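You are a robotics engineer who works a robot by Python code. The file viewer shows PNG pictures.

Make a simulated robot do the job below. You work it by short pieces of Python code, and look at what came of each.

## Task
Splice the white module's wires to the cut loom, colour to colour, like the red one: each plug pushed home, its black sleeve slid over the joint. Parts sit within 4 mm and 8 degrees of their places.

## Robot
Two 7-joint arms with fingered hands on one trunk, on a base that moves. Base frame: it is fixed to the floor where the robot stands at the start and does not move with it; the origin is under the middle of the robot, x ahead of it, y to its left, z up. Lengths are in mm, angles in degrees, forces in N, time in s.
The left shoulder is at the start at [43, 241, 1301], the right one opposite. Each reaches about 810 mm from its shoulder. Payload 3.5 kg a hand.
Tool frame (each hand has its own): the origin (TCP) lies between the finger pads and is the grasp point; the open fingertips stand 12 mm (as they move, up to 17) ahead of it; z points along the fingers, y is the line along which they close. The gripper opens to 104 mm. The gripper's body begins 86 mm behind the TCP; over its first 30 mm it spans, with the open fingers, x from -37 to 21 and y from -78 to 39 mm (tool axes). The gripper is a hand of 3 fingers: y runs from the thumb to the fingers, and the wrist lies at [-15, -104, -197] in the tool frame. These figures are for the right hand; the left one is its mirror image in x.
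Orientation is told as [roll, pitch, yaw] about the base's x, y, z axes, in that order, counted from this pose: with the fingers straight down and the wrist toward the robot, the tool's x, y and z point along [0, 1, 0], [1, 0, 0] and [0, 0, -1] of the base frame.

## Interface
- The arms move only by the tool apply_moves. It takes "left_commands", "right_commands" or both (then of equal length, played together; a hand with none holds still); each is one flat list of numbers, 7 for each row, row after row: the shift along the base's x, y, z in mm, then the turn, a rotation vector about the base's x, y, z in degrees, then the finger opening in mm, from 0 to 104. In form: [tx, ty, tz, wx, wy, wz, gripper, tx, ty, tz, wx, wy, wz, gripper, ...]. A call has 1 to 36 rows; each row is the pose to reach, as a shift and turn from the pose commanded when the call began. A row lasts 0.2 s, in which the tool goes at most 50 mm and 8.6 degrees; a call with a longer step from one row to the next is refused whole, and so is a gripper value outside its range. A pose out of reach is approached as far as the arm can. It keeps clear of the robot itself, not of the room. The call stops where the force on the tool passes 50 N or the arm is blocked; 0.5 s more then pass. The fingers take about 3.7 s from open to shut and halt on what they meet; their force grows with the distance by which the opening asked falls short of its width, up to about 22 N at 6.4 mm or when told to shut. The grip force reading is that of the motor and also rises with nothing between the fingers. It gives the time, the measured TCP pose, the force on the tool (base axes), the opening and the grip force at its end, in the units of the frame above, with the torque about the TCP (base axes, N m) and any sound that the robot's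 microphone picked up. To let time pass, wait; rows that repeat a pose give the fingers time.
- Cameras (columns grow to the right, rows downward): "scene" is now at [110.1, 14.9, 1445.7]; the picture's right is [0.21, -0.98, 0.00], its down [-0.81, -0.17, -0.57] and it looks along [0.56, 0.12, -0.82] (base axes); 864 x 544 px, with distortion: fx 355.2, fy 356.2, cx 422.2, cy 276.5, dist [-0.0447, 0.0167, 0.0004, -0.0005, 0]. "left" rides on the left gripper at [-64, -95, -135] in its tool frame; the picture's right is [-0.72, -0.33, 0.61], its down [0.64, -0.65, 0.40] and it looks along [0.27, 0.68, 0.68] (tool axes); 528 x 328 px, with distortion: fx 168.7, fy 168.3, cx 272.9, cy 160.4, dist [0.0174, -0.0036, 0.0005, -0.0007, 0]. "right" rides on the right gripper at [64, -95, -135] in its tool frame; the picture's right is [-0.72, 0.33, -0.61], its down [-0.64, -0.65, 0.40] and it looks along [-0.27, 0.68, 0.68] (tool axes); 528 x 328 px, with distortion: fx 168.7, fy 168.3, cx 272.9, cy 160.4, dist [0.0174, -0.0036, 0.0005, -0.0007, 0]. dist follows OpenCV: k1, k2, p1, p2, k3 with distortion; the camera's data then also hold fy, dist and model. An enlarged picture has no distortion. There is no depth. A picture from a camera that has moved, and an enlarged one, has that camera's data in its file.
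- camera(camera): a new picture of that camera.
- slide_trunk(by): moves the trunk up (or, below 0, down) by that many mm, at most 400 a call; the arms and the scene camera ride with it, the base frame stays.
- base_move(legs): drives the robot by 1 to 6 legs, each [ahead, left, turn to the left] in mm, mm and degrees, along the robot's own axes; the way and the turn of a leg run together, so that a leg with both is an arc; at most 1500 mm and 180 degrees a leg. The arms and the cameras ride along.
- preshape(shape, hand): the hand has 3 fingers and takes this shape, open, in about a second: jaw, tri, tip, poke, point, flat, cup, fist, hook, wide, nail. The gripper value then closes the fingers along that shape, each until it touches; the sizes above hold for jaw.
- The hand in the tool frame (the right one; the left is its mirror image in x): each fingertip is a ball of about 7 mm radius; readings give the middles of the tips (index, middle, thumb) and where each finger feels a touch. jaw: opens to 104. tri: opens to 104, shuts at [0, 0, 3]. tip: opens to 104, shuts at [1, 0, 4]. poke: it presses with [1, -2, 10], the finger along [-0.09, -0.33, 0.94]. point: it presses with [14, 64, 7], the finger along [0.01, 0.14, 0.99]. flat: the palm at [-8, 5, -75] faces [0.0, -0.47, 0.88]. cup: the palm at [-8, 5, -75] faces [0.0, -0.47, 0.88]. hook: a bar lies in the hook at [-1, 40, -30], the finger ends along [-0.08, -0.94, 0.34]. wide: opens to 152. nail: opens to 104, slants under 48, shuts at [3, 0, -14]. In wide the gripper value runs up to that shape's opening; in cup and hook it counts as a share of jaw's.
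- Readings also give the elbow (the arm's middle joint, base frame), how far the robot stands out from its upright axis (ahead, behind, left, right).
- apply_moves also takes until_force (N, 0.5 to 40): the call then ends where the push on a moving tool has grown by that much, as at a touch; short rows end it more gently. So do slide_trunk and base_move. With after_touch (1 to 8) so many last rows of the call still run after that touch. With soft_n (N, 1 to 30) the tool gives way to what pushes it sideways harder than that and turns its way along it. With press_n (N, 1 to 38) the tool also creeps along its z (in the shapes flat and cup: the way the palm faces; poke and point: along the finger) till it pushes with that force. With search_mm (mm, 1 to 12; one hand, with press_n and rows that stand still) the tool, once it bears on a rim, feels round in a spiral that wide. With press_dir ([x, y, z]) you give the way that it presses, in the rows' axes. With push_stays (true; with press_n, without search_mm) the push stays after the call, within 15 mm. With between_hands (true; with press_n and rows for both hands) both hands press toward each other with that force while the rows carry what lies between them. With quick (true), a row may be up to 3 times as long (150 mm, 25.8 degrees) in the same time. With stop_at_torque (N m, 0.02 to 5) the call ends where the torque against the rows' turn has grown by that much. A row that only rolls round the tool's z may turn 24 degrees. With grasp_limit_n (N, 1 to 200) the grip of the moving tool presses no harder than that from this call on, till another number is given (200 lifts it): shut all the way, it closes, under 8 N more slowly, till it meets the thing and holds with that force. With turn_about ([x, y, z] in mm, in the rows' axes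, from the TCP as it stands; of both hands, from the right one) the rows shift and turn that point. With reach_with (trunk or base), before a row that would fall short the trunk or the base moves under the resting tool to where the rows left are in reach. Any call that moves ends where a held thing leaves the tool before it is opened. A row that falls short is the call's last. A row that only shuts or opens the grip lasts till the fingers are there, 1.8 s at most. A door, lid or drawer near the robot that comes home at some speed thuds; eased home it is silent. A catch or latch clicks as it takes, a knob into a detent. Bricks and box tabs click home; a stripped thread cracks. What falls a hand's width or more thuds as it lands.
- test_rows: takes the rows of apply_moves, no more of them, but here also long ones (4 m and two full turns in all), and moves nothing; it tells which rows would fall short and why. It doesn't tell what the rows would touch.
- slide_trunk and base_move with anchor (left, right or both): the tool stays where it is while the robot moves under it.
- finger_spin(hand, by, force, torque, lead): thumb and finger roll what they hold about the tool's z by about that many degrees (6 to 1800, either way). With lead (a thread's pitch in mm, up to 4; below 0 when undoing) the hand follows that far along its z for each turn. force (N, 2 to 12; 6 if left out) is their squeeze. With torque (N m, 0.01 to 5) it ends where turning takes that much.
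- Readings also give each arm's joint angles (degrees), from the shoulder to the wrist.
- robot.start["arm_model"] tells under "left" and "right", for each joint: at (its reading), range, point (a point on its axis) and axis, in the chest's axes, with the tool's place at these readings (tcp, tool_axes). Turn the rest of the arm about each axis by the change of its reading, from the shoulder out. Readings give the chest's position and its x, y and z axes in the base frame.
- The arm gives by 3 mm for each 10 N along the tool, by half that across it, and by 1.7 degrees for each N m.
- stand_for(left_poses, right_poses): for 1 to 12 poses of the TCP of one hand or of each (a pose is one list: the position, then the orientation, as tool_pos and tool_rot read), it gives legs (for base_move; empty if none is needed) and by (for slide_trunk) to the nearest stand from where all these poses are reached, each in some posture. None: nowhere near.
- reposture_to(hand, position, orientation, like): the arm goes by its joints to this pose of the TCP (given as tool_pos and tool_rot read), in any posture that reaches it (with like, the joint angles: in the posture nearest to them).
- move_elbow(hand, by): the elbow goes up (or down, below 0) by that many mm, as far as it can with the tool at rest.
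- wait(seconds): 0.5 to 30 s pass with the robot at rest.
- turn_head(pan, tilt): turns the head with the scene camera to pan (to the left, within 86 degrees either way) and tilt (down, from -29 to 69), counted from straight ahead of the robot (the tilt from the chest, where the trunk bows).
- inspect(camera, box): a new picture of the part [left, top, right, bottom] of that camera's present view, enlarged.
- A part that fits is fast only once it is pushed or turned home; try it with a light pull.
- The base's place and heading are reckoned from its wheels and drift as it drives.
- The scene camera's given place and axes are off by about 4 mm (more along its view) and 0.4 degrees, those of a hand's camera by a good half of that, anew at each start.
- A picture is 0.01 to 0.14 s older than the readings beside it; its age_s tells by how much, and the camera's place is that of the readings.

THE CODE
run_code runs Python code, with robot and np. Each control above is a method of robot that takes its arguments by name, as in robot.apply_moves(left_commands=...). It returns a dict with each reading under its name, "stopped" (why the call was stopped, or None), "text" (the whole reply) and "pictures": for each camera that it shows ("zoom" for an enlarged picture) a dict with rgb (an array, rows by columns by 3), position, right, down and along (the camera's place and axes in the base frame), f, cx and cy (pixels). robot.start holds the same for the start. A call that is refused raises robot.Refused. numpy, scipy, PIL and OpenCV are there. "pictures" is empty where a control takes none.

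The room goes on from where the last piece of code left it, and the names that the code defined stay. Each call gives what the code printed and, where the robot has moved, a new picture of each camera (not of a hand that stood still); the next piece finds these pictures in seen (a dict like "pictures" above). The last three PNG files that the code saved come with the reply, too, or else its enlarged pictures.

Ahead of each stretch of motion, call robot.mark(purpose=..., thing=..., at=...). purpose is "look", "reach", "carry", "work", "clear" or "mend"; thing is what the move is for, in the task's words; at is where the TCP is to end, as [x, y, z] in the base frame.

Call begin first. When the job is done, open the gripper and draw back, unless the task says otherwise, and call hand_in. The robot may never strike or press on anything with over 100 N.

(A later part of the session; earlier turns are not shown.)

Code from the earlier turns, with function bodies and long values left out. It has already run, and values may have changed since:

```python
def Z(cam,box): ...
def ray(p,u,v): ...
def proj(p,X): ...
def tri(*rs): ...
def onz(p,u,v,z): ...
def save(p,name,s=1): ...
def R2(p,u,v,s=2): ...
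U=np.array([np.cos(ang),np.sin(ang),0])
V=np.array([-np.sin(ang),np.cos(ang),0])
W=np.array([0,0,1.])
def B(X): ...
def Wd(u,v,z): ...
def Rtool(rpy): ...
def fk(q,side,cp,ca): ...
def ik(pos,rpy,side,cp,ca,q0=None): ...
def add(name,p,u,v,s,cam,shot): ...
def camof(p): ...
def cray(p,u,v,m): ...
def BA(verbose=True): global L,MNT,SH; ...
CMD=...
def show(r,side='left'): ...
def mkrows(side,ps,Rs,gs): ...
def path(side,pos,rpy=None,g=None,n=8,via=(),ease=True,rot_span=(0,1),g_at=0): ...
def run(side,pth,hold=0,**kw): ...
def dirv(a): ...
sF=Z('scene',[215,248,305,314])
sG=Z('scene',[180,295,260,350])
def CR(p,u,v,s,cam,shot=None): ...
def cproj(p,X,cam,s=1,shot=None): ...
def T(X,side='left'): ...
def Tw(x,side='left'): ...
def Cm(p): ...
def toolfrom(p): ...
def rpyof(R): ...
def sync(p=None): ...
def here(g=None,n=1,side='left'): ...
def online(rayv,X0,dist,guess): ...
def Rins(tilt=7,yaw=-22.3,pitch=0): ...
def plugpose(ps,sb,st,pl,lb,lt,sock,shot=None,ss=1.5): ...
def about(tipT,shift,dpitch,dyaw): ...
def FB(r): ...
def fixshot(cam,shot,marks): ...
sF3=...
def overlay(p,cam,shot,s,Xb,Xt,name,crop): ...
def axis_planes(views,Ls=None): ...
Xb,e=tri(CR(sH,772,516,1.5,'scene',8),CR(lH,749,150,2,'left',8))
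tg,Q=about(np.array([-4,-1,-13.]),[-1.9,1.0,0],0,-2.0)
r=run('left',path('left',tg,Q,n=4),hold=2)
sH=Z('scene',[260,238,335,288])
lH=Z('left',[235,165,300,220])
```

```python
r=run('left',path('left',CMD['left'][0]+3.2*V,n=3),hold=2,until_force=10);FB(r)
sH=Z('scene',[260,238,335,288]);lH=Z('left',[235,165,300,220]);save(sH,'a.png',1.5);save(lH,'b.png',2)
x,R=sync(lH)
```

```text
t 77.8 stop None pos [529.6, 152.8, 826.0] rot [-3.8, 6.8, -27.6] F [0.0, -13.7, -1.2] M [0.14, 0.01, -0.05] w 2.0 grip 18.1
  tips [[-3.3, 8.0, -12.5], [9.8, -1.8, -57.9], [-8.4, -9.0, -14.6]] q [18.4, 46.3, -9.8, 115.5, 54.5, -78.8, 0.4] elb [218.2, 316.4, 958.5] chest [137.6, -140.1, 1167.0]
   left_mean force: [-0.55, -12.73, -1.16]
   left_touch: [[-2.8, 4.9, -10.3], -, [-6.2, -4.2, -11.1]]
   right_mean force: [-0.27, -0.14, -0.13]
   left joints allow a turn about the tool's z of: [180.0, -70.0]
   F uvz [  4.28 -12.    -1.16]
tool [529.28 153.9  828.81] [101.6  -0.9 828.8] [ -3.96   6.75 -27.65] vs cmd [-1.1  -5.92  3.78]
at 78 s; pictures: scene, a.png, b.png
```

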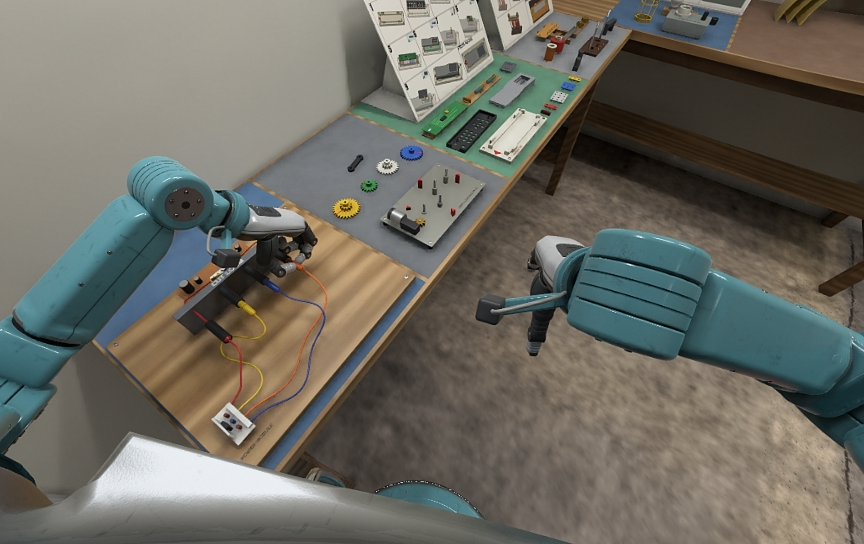

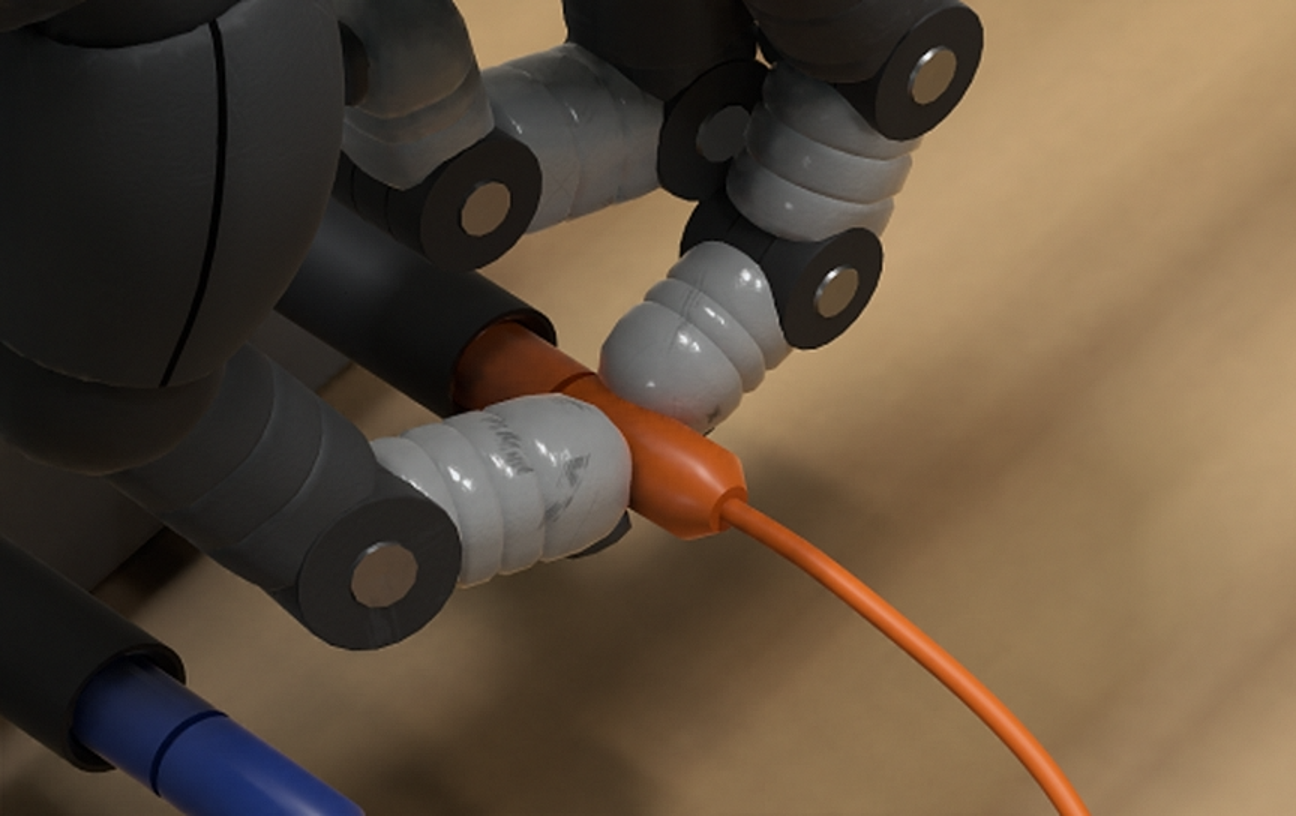

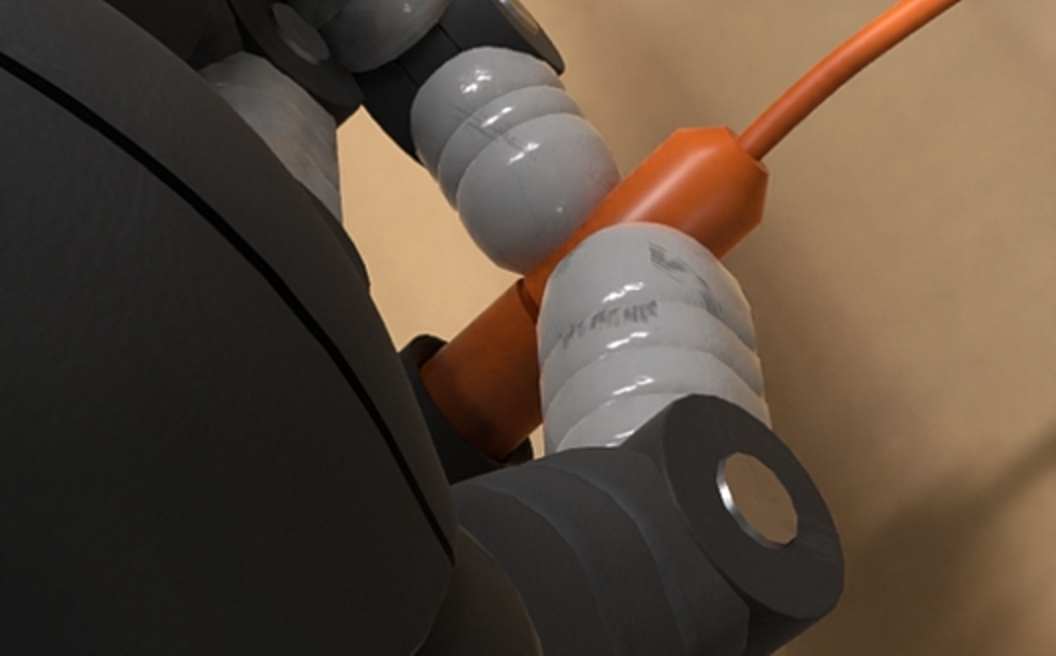

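```python
tg,Q=about(np.array([-4,-1,-13.]),[1.0,-9.5,0],0,2.0)
r=run('left',path('left',tg,Q,n=6),hold=2);FB(r)
sH=Z('scene',[260,238,335,288]);save(sH,'a.png',1.5)
x,R=sync()
def onaxis(rv,u0,z0=839.2):
    X,e=tri(rv,(Wd(u0,0,z0),V));return B(X)[1],e[0]
print('Y front',onaxis(CR(sF,419,688,1.5,'scene',2),1.9),'rear',onaxis(CR(sF,184,519,1.5,'scene',2),1.9))
print('B front',onaxis(CR(sF,729,411,1.5,'scene',2),51.9),'rear',onaxis(CR(sF,496,255,1.5,'scene',2),51.9))
print('O front',onaxis(CR(sF,1012,157,1.5,'scene',2),101.9))
print('R front',onaxis(CR(sG,784,653,1.5,'scene',2),-48.2),'rear',onaxis(CR(sG,486,425,1.5,'scene',2),-48.2),'back',onaxis(CR(sG,793,666,1.5,'scene',2),-48.2))
print('Ysock',onaxis(CR(sG,1036,174,1.5,'scene',2),1.9),'Yb',onaxis(CR(sF3,594,698,1.5,'scene',2),1.9),'Bb',onaxis(CR(sF3,869,443,1.5,'scene',2),51.9))
```

```text
t 79.5 stop None pos [529.0, 151.1, 826.7] rot [-3.5, 6.9, -25.5] F [3.1, 2.7, 1.5] M [-0.01, -0.01, -0.04] w 1.9 grip 17.9
  tips [[-3.3, 8.0, -12.5], [9.8, -1.8, -57.9], [-5.5, -9.5, -15.2]] q [18.1, 45.7, -10.1, 116.9, 52.0, -79.5, 3.4] elb [215.7, 314.5, 959.1] chest [138.3, -139.7, 1167.8]
   left_mean force: [3.16, 2.83, 2.38]
   left_touch: [[-1.3, 4.0, -10.1], -, [-4.9, -5.6, -10.4]]
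   right_mean force: [-0.19, 0.13, 0.12]
   left joints allow a turn about the tool's z of: [190.0, -70.0]
   F uvz [1.86 3.81 2.38]
tool [529.47 152.12 827.92] [102.4  -2.5 827.9] [ -3.55   6.89 -25.59] vs cmd [1.85 1.45 2.89]
Y front (np.float64(11.0), 0.0) rear (np.float64(56.0), 0.1)
B front (np.float64(10.8), 0.2) rear (np.float64(55.8), 0.0)
O front (np.float64(10.8), 0.1)
R front (np.float64(-21.0), 0.0) rear (np.float64(24.5), 0.3) back (np.float64(-22.8), 0.2)
Ysock (np.float64(1.5), 0.0) Yb (np.float64(-20.5), 0.3) Bb (np.float64(-20.9), 0.1)
at 80 s; pictures: scene, a.png
```

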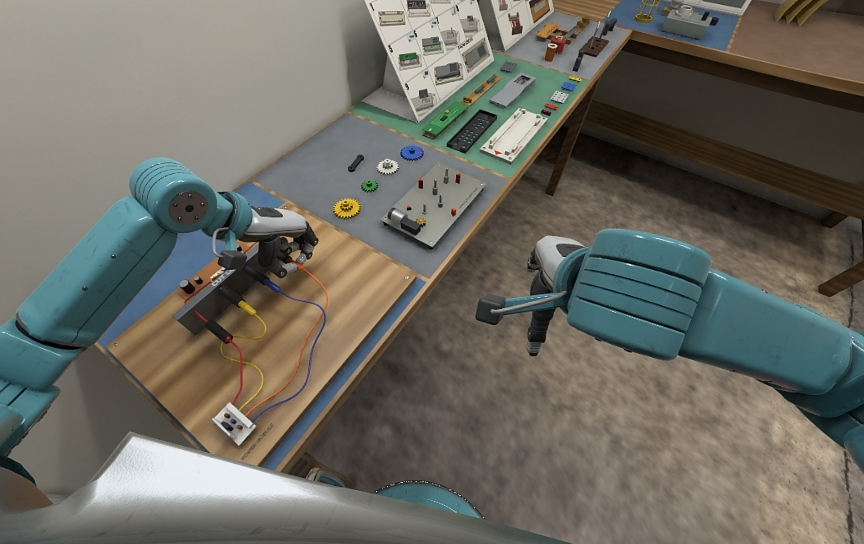

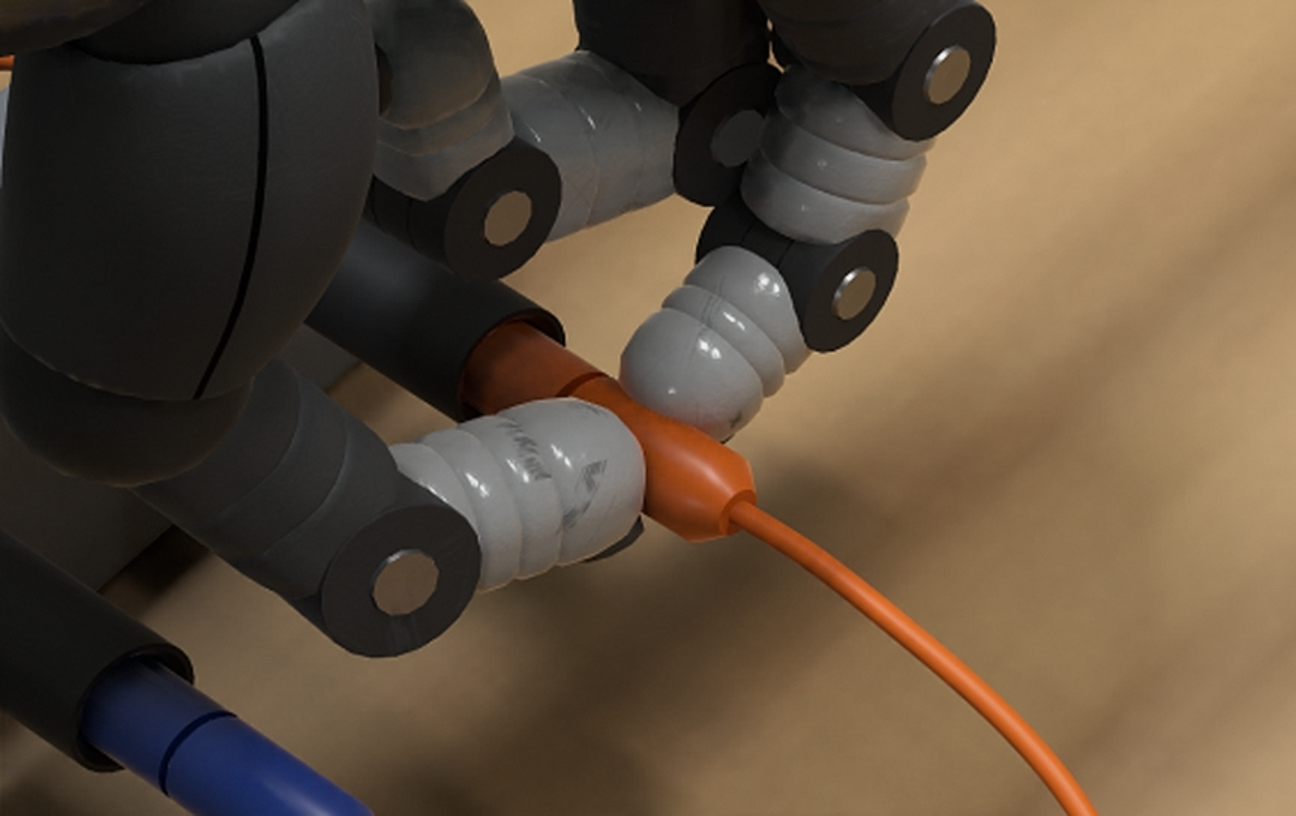

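```python
CMD['left'][0]=CMD['left'][0]+[0,0.2,2.2]
Rs=Rtool([0,0,-22.1]);hov=Wd(102,30,870)
robot.mark(purpose='clear',thing='orange plug',at=[float(a) for a in hov])
r=run('left',here(17,1))
if r['left_width']>13:
    p0=CMD['left'][0]
    r=run('left',path('left',hov,Rs,n=8,via=[p0+[0,0,35]],rot_span=(.25,1)))
    robot.mark(purpose='reach',thing='black sleeve of the orange wire',at=[float(a) for a in Wd(102,30,842)])
    r=robot.preshape(shape='tip',hand='left');show(r);CMD['left'][2]=104
x,R=sync()
sH=Z('scene',[225,240,345,325]);save(sH,'a.png',1.5)
```

```text
t 81.3 stop None pos [528.9, 151.1, 826.7] rot [-3.5, 7.0, -25.5] F [-0.7, -0.2, 0.8] M [-0.01, 0.0, 0.0] w 17.3 grip 0.1
  tips [[-2.6, 15.8, -14.1], [8.6, -3.2, -48.1], [-2.8, -15.6, -14.7]] q [18.2, 45.8, -10.1, 116.7, 52.1, -79.6, 3.4] elb [220.5, 313.5, 956.4] chest [138.0, -140.0, 1167.8]
   left_mean force: [0.21, -0.08, 0.6]
   right_mean force: [0.22, -0.04, 0.1]
   left joints allow a turn about the tool's z of: [190.0, -70.0]
t 83.2 stop None pos [541.1, 181.1, 869.2] rot [0.1, 0.2, -22.3] F [0.0, -0.3, 0.7] M [-0.02, 0.01, -0.02] w 17.4 grip 0.1
  tips [[-2.6, 15.8, -14.1], [8.6, -3.2, -48.1], [-2.8, -15.6, -14.7]] q [14.8, 49.6, -1.9, 120.8, 53.4, -76.4, 3.8] elb [203.1, 328.7, 970.3] chest [138.1, -139.9, 1167.8]
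   left joints allow a turn about the tool's z of: [190.0, -70.0]
t 84.1 stop None pos [540.9, 181.1, 869.1] rot [0.1, 0.2, -22.3] F [-0.3, 0.0, 0.8] M [0.0, 0.0, -0.03] w 91.7 grip 0.1
  tips [[0.2, 55.3, 2.7], [8.7, -4.3, -47.9], [-1.3, -57.7, 2.2]] q [14.8, 49.6, -1.9, 120.8, 53.3, -76.4, 3.9] elb [203.1, 328.7, 970.3] chest [138.0, -140.0, 1167.8]
tool [541.16 182.05 870.37] [102.   29.6 870.4] [ -0.14   0.11 -22.39] vs cmd [-0.13 -0.37  0.37]
at 85 s; pictures: scene, left, a.png
```

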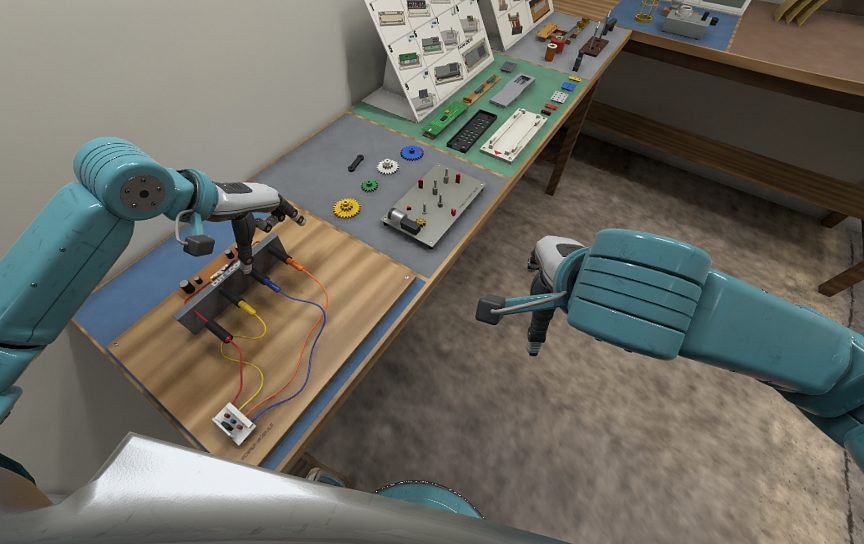

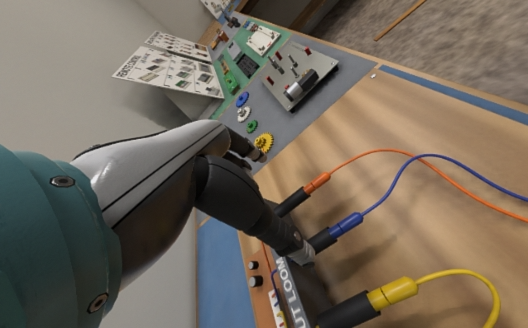

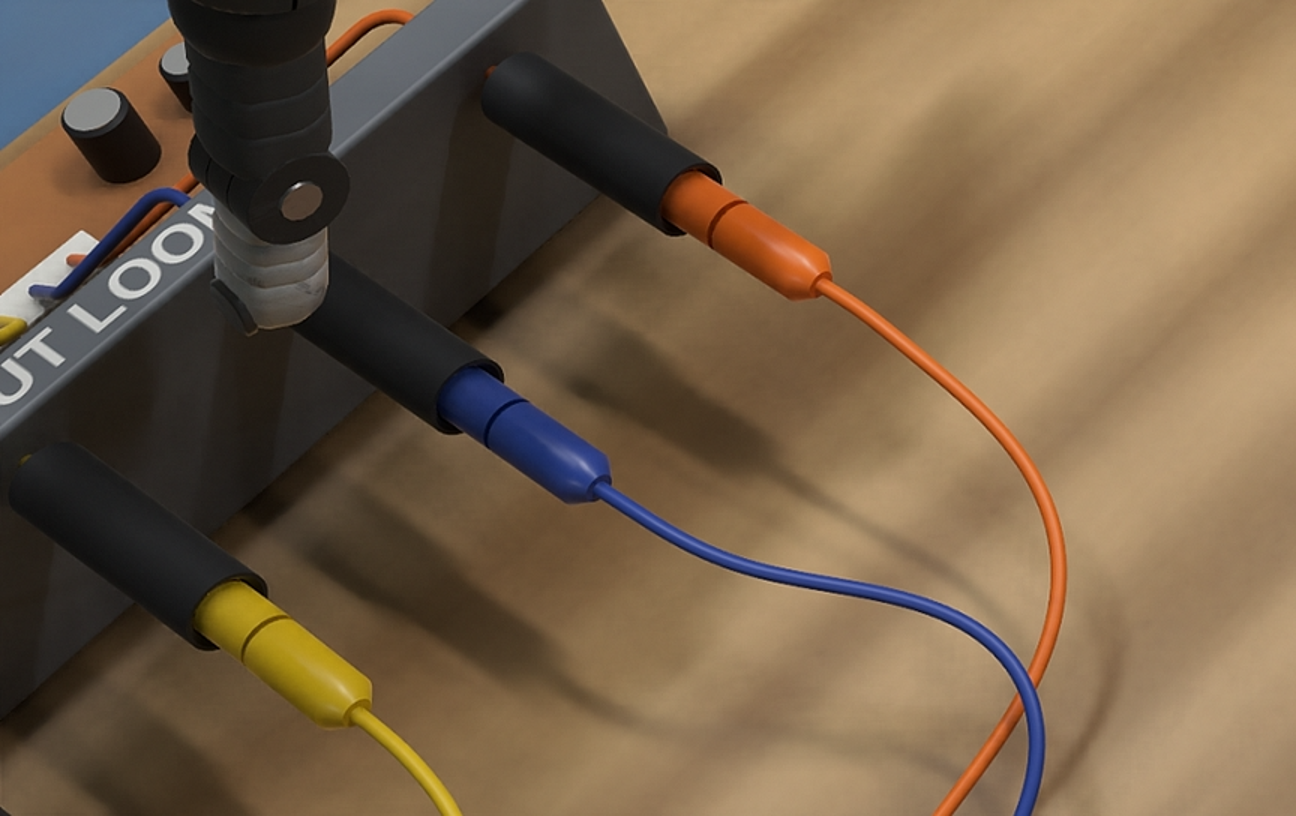

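```python
p0=CMD['left'][0];tg=Wd(102.4,30,843)
pth=path('left',tg,g=26,n=18,via=[p0,p0,p0])
print([round(p[2],1) for p in pth[0]])
r=run('left',pth,until_force=5);FB(r)
x,R=sync()
sH=Z('scene',[240,215,330,285]);lH=Z('left',[235,160,335,240]);save(sH,'a.png',1.5);save(lH,'b.png',2)
```

```text
[np.float64(870.0), np.float64(870.0), np.float64(870.0), np.float64(870.0), np.float64(870.0), np.float64(869.9), np.float64(869.7), np.float64(869.2), np.float64(868.3), np.float64(866.9), np.float64(864.8), np.float64(861.9), np.float64(858.3), np.float64(854.3), np.float64(850.2), np.float64(846.5), np.float64(844.0), np.float64(843.0)]
t 90.3 stop None pos [541.6, 181.0, 840.6] rot [0.1, 0.2, -22.3] F [0.5, -0.7, 0.0] M [-0.01, 0.01, -0.01] w 23.1 grip 0.0
  tips [[0.2, 20.4, 4.2], [8.0, -3.1, -47.4], [0.5, -20.4, 3.3]] q [12.4, 48.2, -3.1, 118.5, 51.0, -72.5, 1.9] elb [196.0, 322.7, 964.6] chest [138.0, -140.0, 1167.9]
   left joints allow a turn about the tool's z of: [190.0, -120.0]
   F uvz [ 0.73 -0.46  0.  ]
tool [541.5  181.57 842.26] [102.5  29.3 842.3] [ -0.2    0.19 -22.57] vs cmd [-0.17 -0.7  -0.74]
at 90 s; pictures: scene, left, a.png, b.png
```

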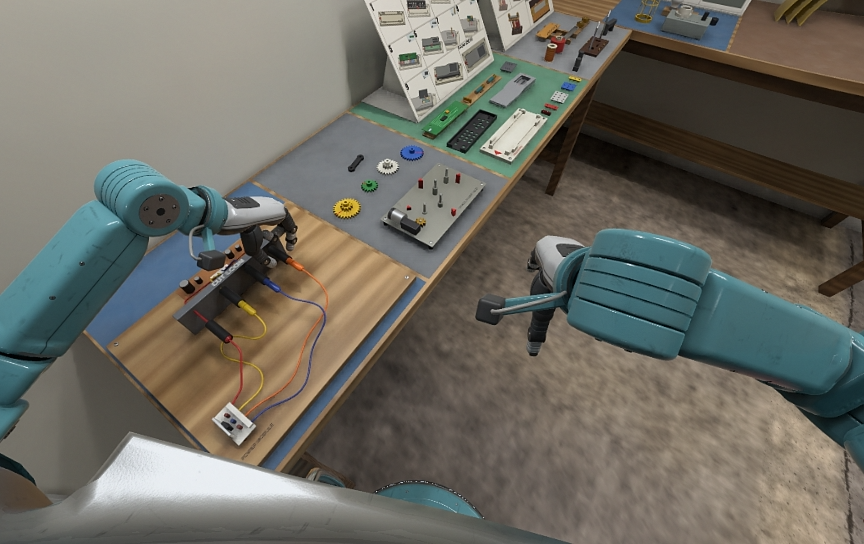

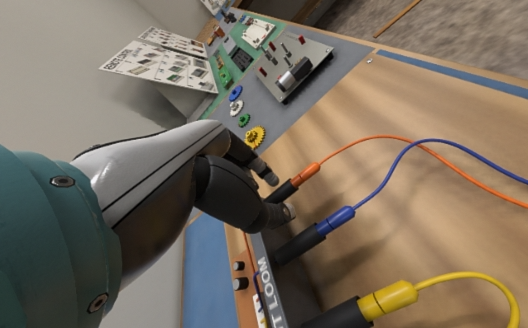

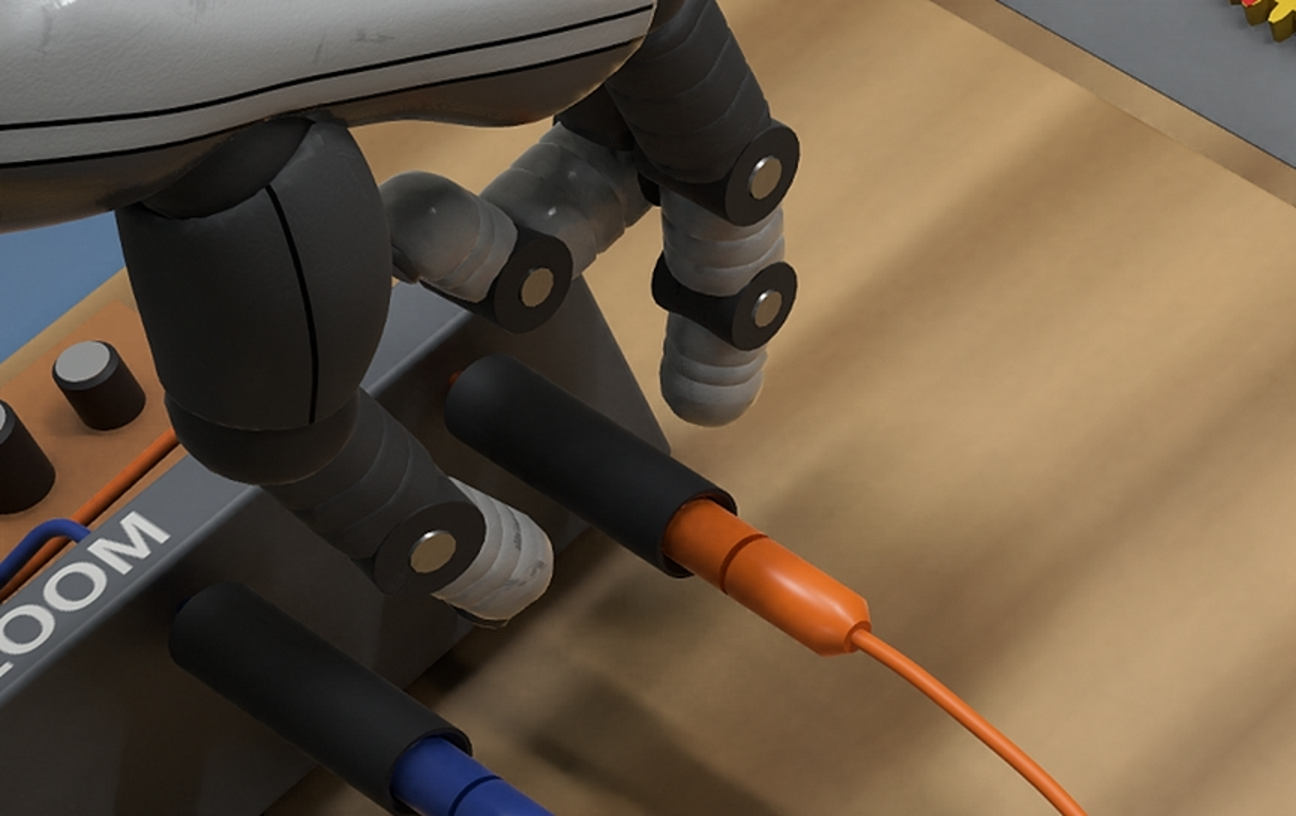

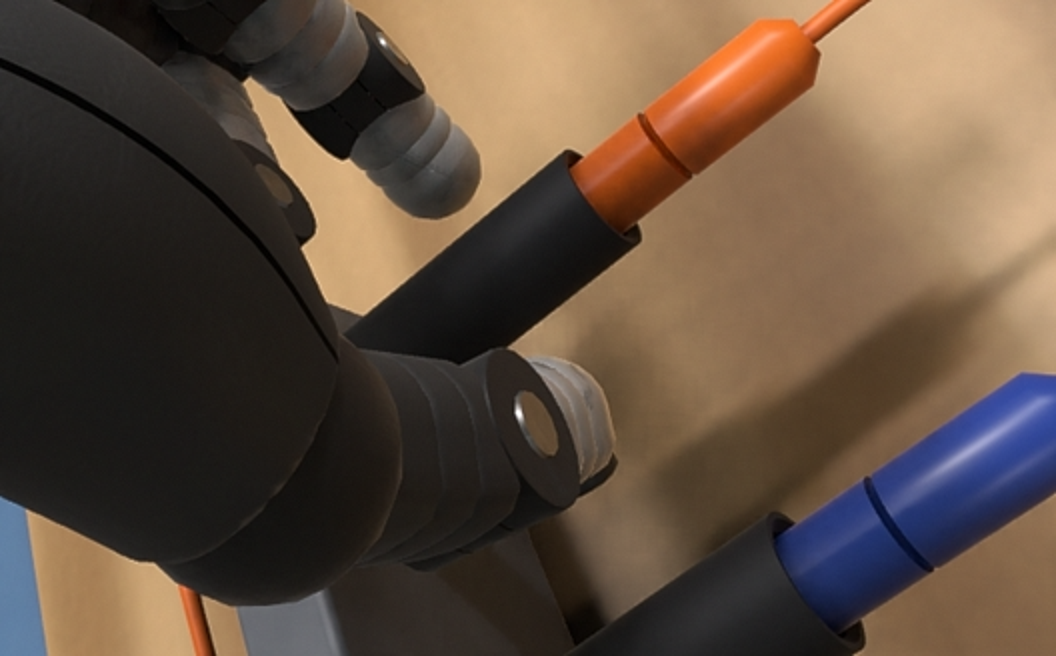

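```python
r=run('left',here(0,1),grasp_limit_n=9);FB(r)
tg=CMD['left'][0]-32*V
robot.mark(purpose='work',thing='black sleeve of the orange wire',at=[float(a) for a in tg])
if r['left_width']>6 and np.linalg.norm(r['left_contact_force'])<4:
    r=run('left',path('left',tg,n=11),hold=2,until_force=8);FB(r)
x,R=sync()
sH=Z('scene',[250,225,340,295]);lH=Z('left',[235,160,335,240]);save(sH,'a.png',1.5);save(lH,'b.png',2)
```

```text
t 91.6 stop None pos [541.6, 181.0, 840.1] rot [0.1, 0.3, -22.3] F [0.6, -0.8, 0.2] M [-0.01, 0.03, 0.01] w 9.0 grip 9.2
  tips [[-1.2, 11.4, 4.5], [8.0, -3.3, -52.0], [-0.4, -12.9, 3.3]] q [12.4, 48.2, -3.2, 118.5, 51.0, -72.6, 1.9] elb [196.0, 322.7, 964.6] chest [138.1, -139.9, 1167.8]
   left_mean force: [0.37, 0.04, 0.37]
   left_touch: [[-1.5, 6.0, 4.2], -, [0.1, -7.6, 4.5]]
   right_mean force: [0.1, -0.04, -0.06]
   left joints allow a turn about the tool's z of: [190.0, -120.0]
   F uvz [0.33 0.18 0.37]
t 94.4 stop None pos [529.3, 152.4, 841.6] rot [0.1, 0.2, -22.3] F [1.1, 0.4, 0.3] M [0.0, -0.02, 0.02] w 9.1 grip 9.4
  tips [[-1.2, 11.4, 4.5], [8.2, -2.6, -59.3], [-0.4, -12.9, 3.3]] q [12.0, 46.3, -5.7, 123.5, 46.5, -74.7, 6.8] elb [196.2, 320.2, 955.7] chest [138.2, -139.9, 1167.8]
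   left_mean force: [1.42, 0.22, -0.29]
   left_touch: [[-1.6, 6.9, 4.0], -, [-0.1, -8.1, 3.7]]
   right_mean force: [0.42, -0.22, -0.16]
   left joints allow a turn about the tool's z of: [200.0, -70.0]
   F uvz [ 1.23  0.74 -0.29]
tool [530.31 152.82 843.48] [103.   -1.6 843.5] [ -0.16   0.14 -22.5 ] vs cmd [0.69 0.2  0.48]
at 94 s; pictures: scene, left, a.png, b.png
```

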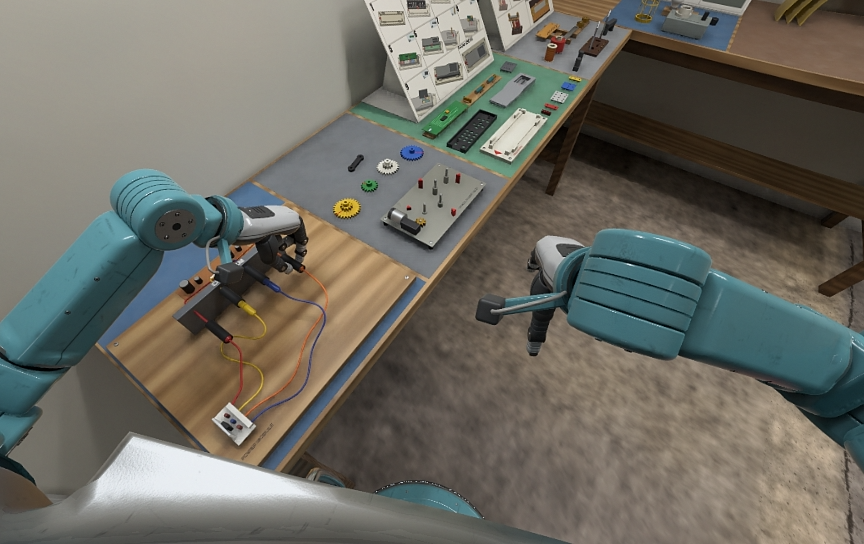

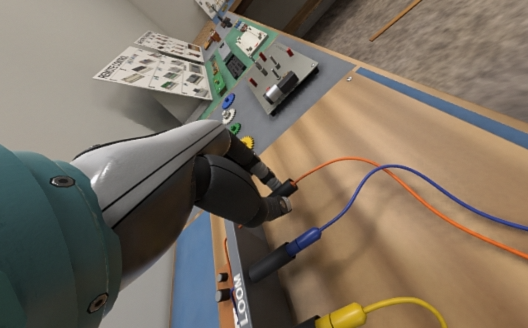

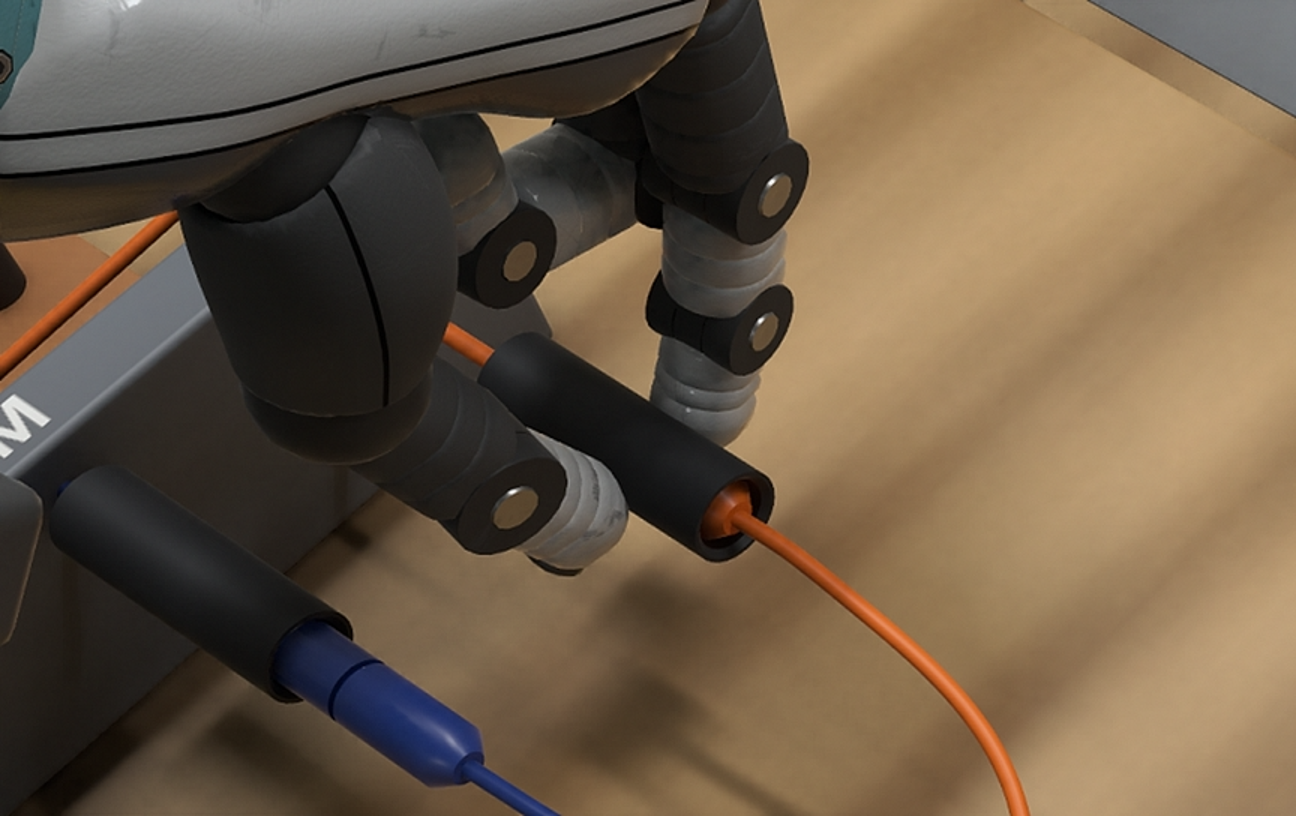

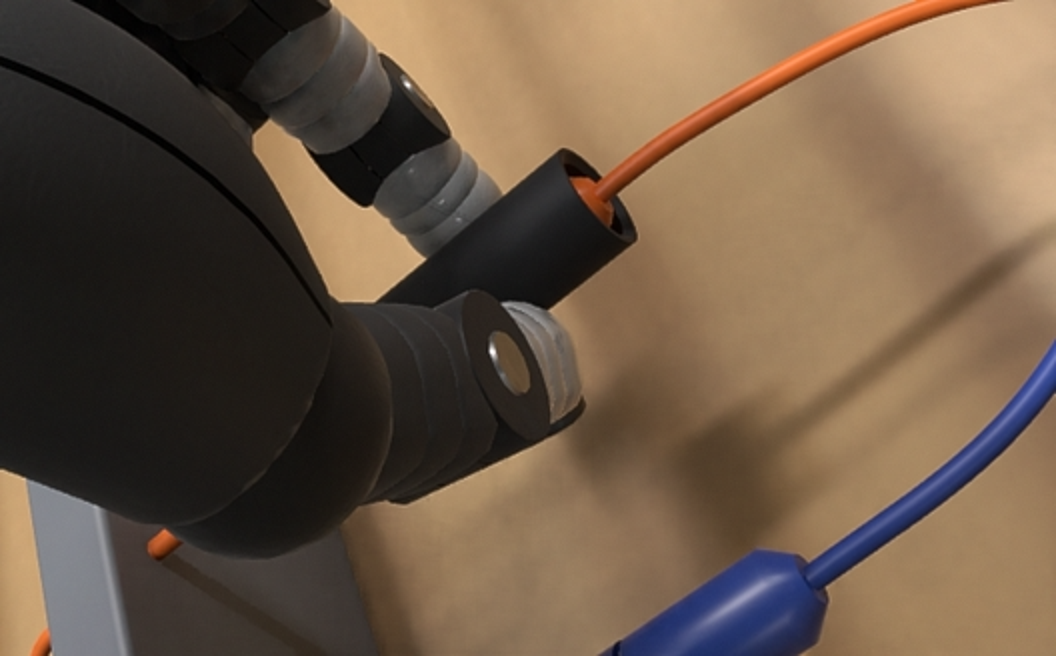

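```python
f_=onaxis(CR(sH,734,515,1.5,'scene',2),101.9);print('O front',f_,'rear',onaxis(CR(sH,518,377,1.5,'scene',2),101.9))
def tosleeve(u,prev,name):
    p0=CMD['left'][0];tg=Wd(u,30,843)
    robot.mark(purpose='clear',thing='black sleeve of the %s wire'%prev,at=[float(a) for a in p0+[0,0,25]])
    r=run('left',here(26,1))
    assert r['left_width']>20
    robot.mark(purpose='reach',thing='black sleeve of the %s wire'%name,at=[float(a) for a in tg])
    pth=path('left',tg,n=14,via=[p0+[0,0,30],p0+[0,0,38],tg+[0,0,38],tg+[0,0,30]])
    cl=min(np.hypot(B(p)[0]+s*20.5-uu,p[2]-4-839.2)-7.3-8.5 for p in pth[0] for s in (1,-1) for uu in (-48,2,52,102));print('clearance',cl)
    assert cl>2.5
    return run('left',pth)
if abs(f_[0]+21)<1.5:
    r=tosleeve(52.6,'orange','blue');FB(r)
    x,R=sync()
    sH=Z('scene',[225,235,315,305]);lH=Z('left',[235,140,335,240]);save(sH,'a.png',1.5);save(lH,'b.png',2)
```

```text
O front (np.float64(-20.0), 0.0) rear (np.float64(23.4), 0.1)
t 96.0 stop None pos [528.0, 151.9, 842.7] rot [0.1, 0.2, -22.3] F [-0.4, 1.0, -0.7] M [-0.03, 0.0, -0.03] w 26.2 grip 0.1
  tips [[0.0, 20.3, 4.2], [8.5, -4.8, -49.4], [-0.1, -20.4, 3.0]] q [12.1, 46.2, -5.9, 123.6, 46.4, -74.8, 6.9] elb [196.1, 317.7, 956.8] chest [138.1, -140.0, 1167.8]
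   left_mean force: [-0.04, -0.16, -0.13]
   right_mean force: [-0.19, 0.12, -0.01]
   left joints allow a turn about the tool's z of: [200.0, -70.0]
clearance 4.1010049997481275
t 99.1 stop None pos [495.1, 200.5, 841.9] rot [0.1, 0.2, -22.3] F [0.1, 0.4, -1.0] M [0.0, 0.01, -0.01] w 26.4 grip 0.1
  tips [[0.0, 20.3, 4.2], [9.0, -4.5, -47.1], [-0.1, -20.4, 3.0]] q [-2.7, 49.7, 9.3, 125.5, 54.0, -70.8, -0.3] elb [145.1, 333.4, 973.1] chest [137.0, -140.2, 1168.2]
   left joints allow a turn about the tool's z of: [200.0, -110.0]
   F uvz [-0.06  0.41 -1.  ]
tool [495.87 201.76 843.76] [ 52.6  30.8 843.8] [ -0.15   0.17 -22.51] vs cmd [0.35 0.75 0.76]
at 99 s; pictures: scene, left, a.png, b.png
```

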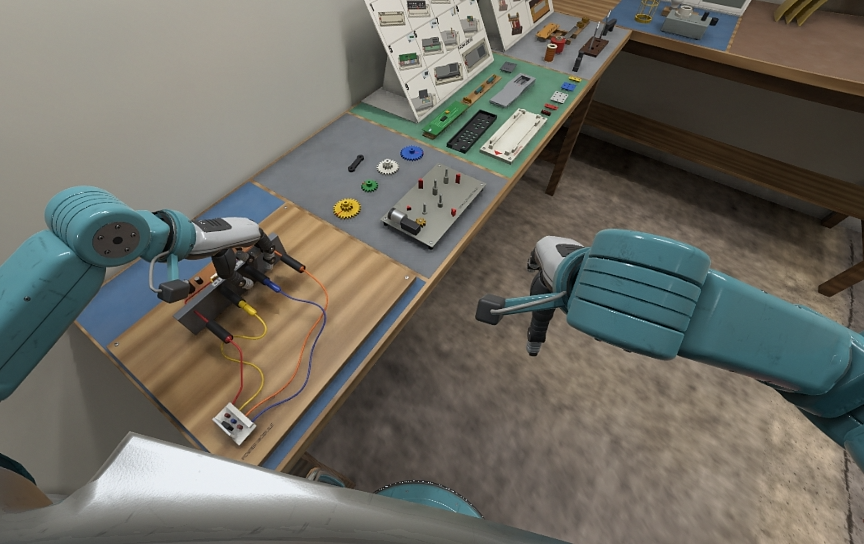

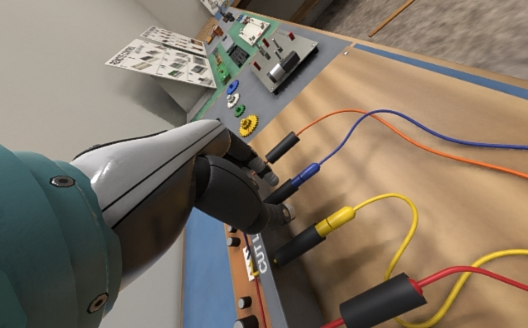

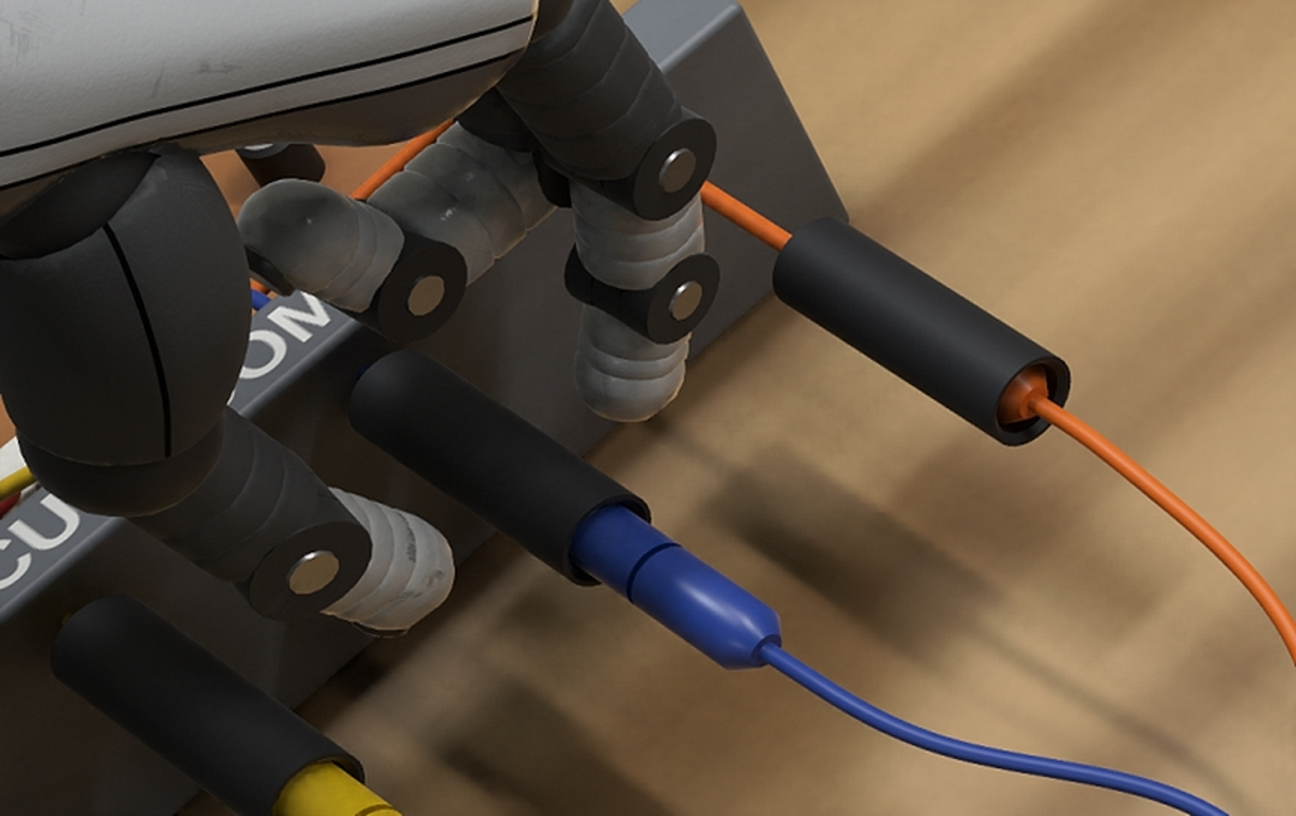

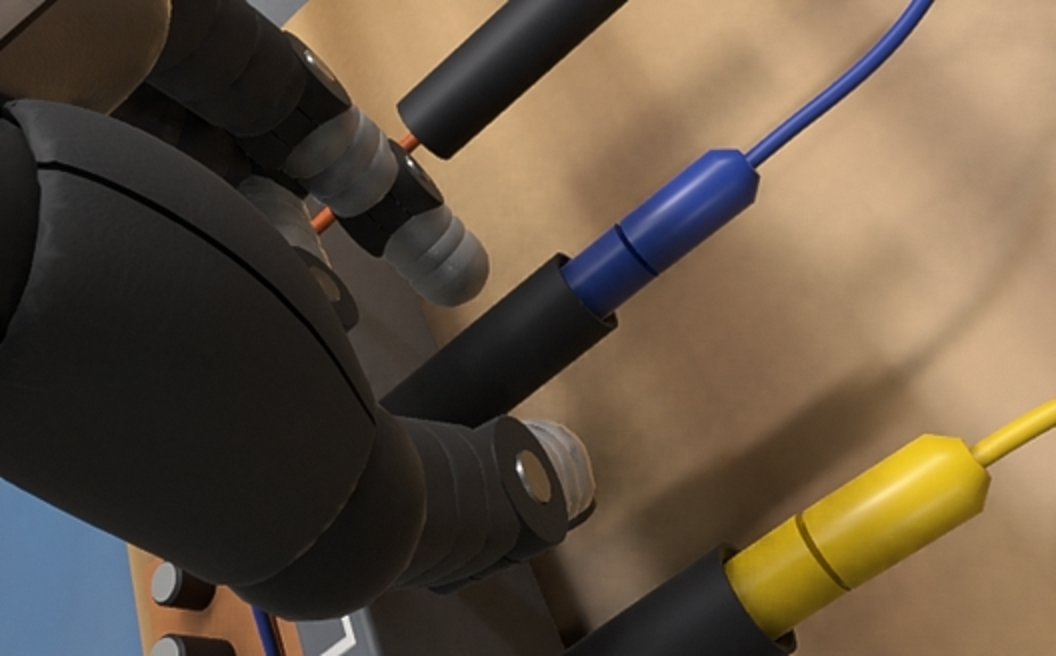

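```python
def slide(name):
    r=run('left',here(0,1),grasp_limit_n=9);FB(r)
    tg=CMD['left'][0]-32.3*V
    robot.mark(purpose='work',thing='black sleeve of the %s wire'%name,at=[float(a) for a in tg])
    if r['left_width']>6 and np.linalg.norm(r['left_contact_force'])<4:
        r=run('left',path('left',tg,n=11),until_force=8);FB(r)
    return r
r=slide('blue')
x,R=sync()
sH=Z('scene',[225,240,315,310]);lH=Z('left',[235,140,335,240]);save(sH,'a.png',1.5);save(lH,'b.png',2)
print(cproj(sH,Wd(51.9,-20.5,839.2),'scene',1.5,2))
```

```text
t 100.7 stop None pos [494.9, 200.6, 842.2] rot [0.1, 0.2, -22.3] F [-0.8, -0.3, 0.0] M [0.02, 0.02, 0.0] w 10.5 grip 9.1
  tips [[-1.0, 10.8, 4.4], [9.1, -4.1, -51.9], [0.0, -12.8, 2.5]] q [-2.7, 49.7, 9.3, 125.6, 54.0, -70.8, -0.2] elb [145.1, 333.4, 973.1] chest [136.9, -140.1, 1168.2]
   left_mean force: [-0.09, 0.21, 0.11]
   left_touch: [[-1.3, 5.8, 3.8], -, [-0.1, -7.7, 5.4]]
   right_mean force: [0.19, 0.12, -0.19]
   left joints allow a turn about the tool's z of: [200.0, -110.0]
   F uvz [-0.16  0.16  0.11]
t 103.2 stop None pos [482.7, 170.0, 842.5] rot [0.2, 0.2, -22.3] F [-0.9, 0.9, 2.0] M [-0.04, 0.01, 0.0] w 10.4 grip 9.2
  tips [[-1.0, 10.8, 4.4], [8.2, -2.3, -58.7], [0.0, -12.8, 2.5]] q [-2.7, 47.9, 6.1, 131.0, 49.0, -72.9, 4.9] elb [142.9, 325.4, 962.2] chest [137.0, -140.1, 1168.2]
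   left_touch: [[-1.6, 6.0, 5.0], -, [-0.1, -8.4, 4.9]]
   left joints allow a turn about the tool's z of: [210.0, -70.0]
   F uvz [-1.17  0.5   2.  ]
tool [484.31 171.45 843.96] [ 53.3  -1.6 844. ] [ -0.1    0.26 -22.51] vs cmd [0.94 0.37 0.96]
[767.9  591.74]
at 103 s; pictures: scene, left, a.png, b.png
```

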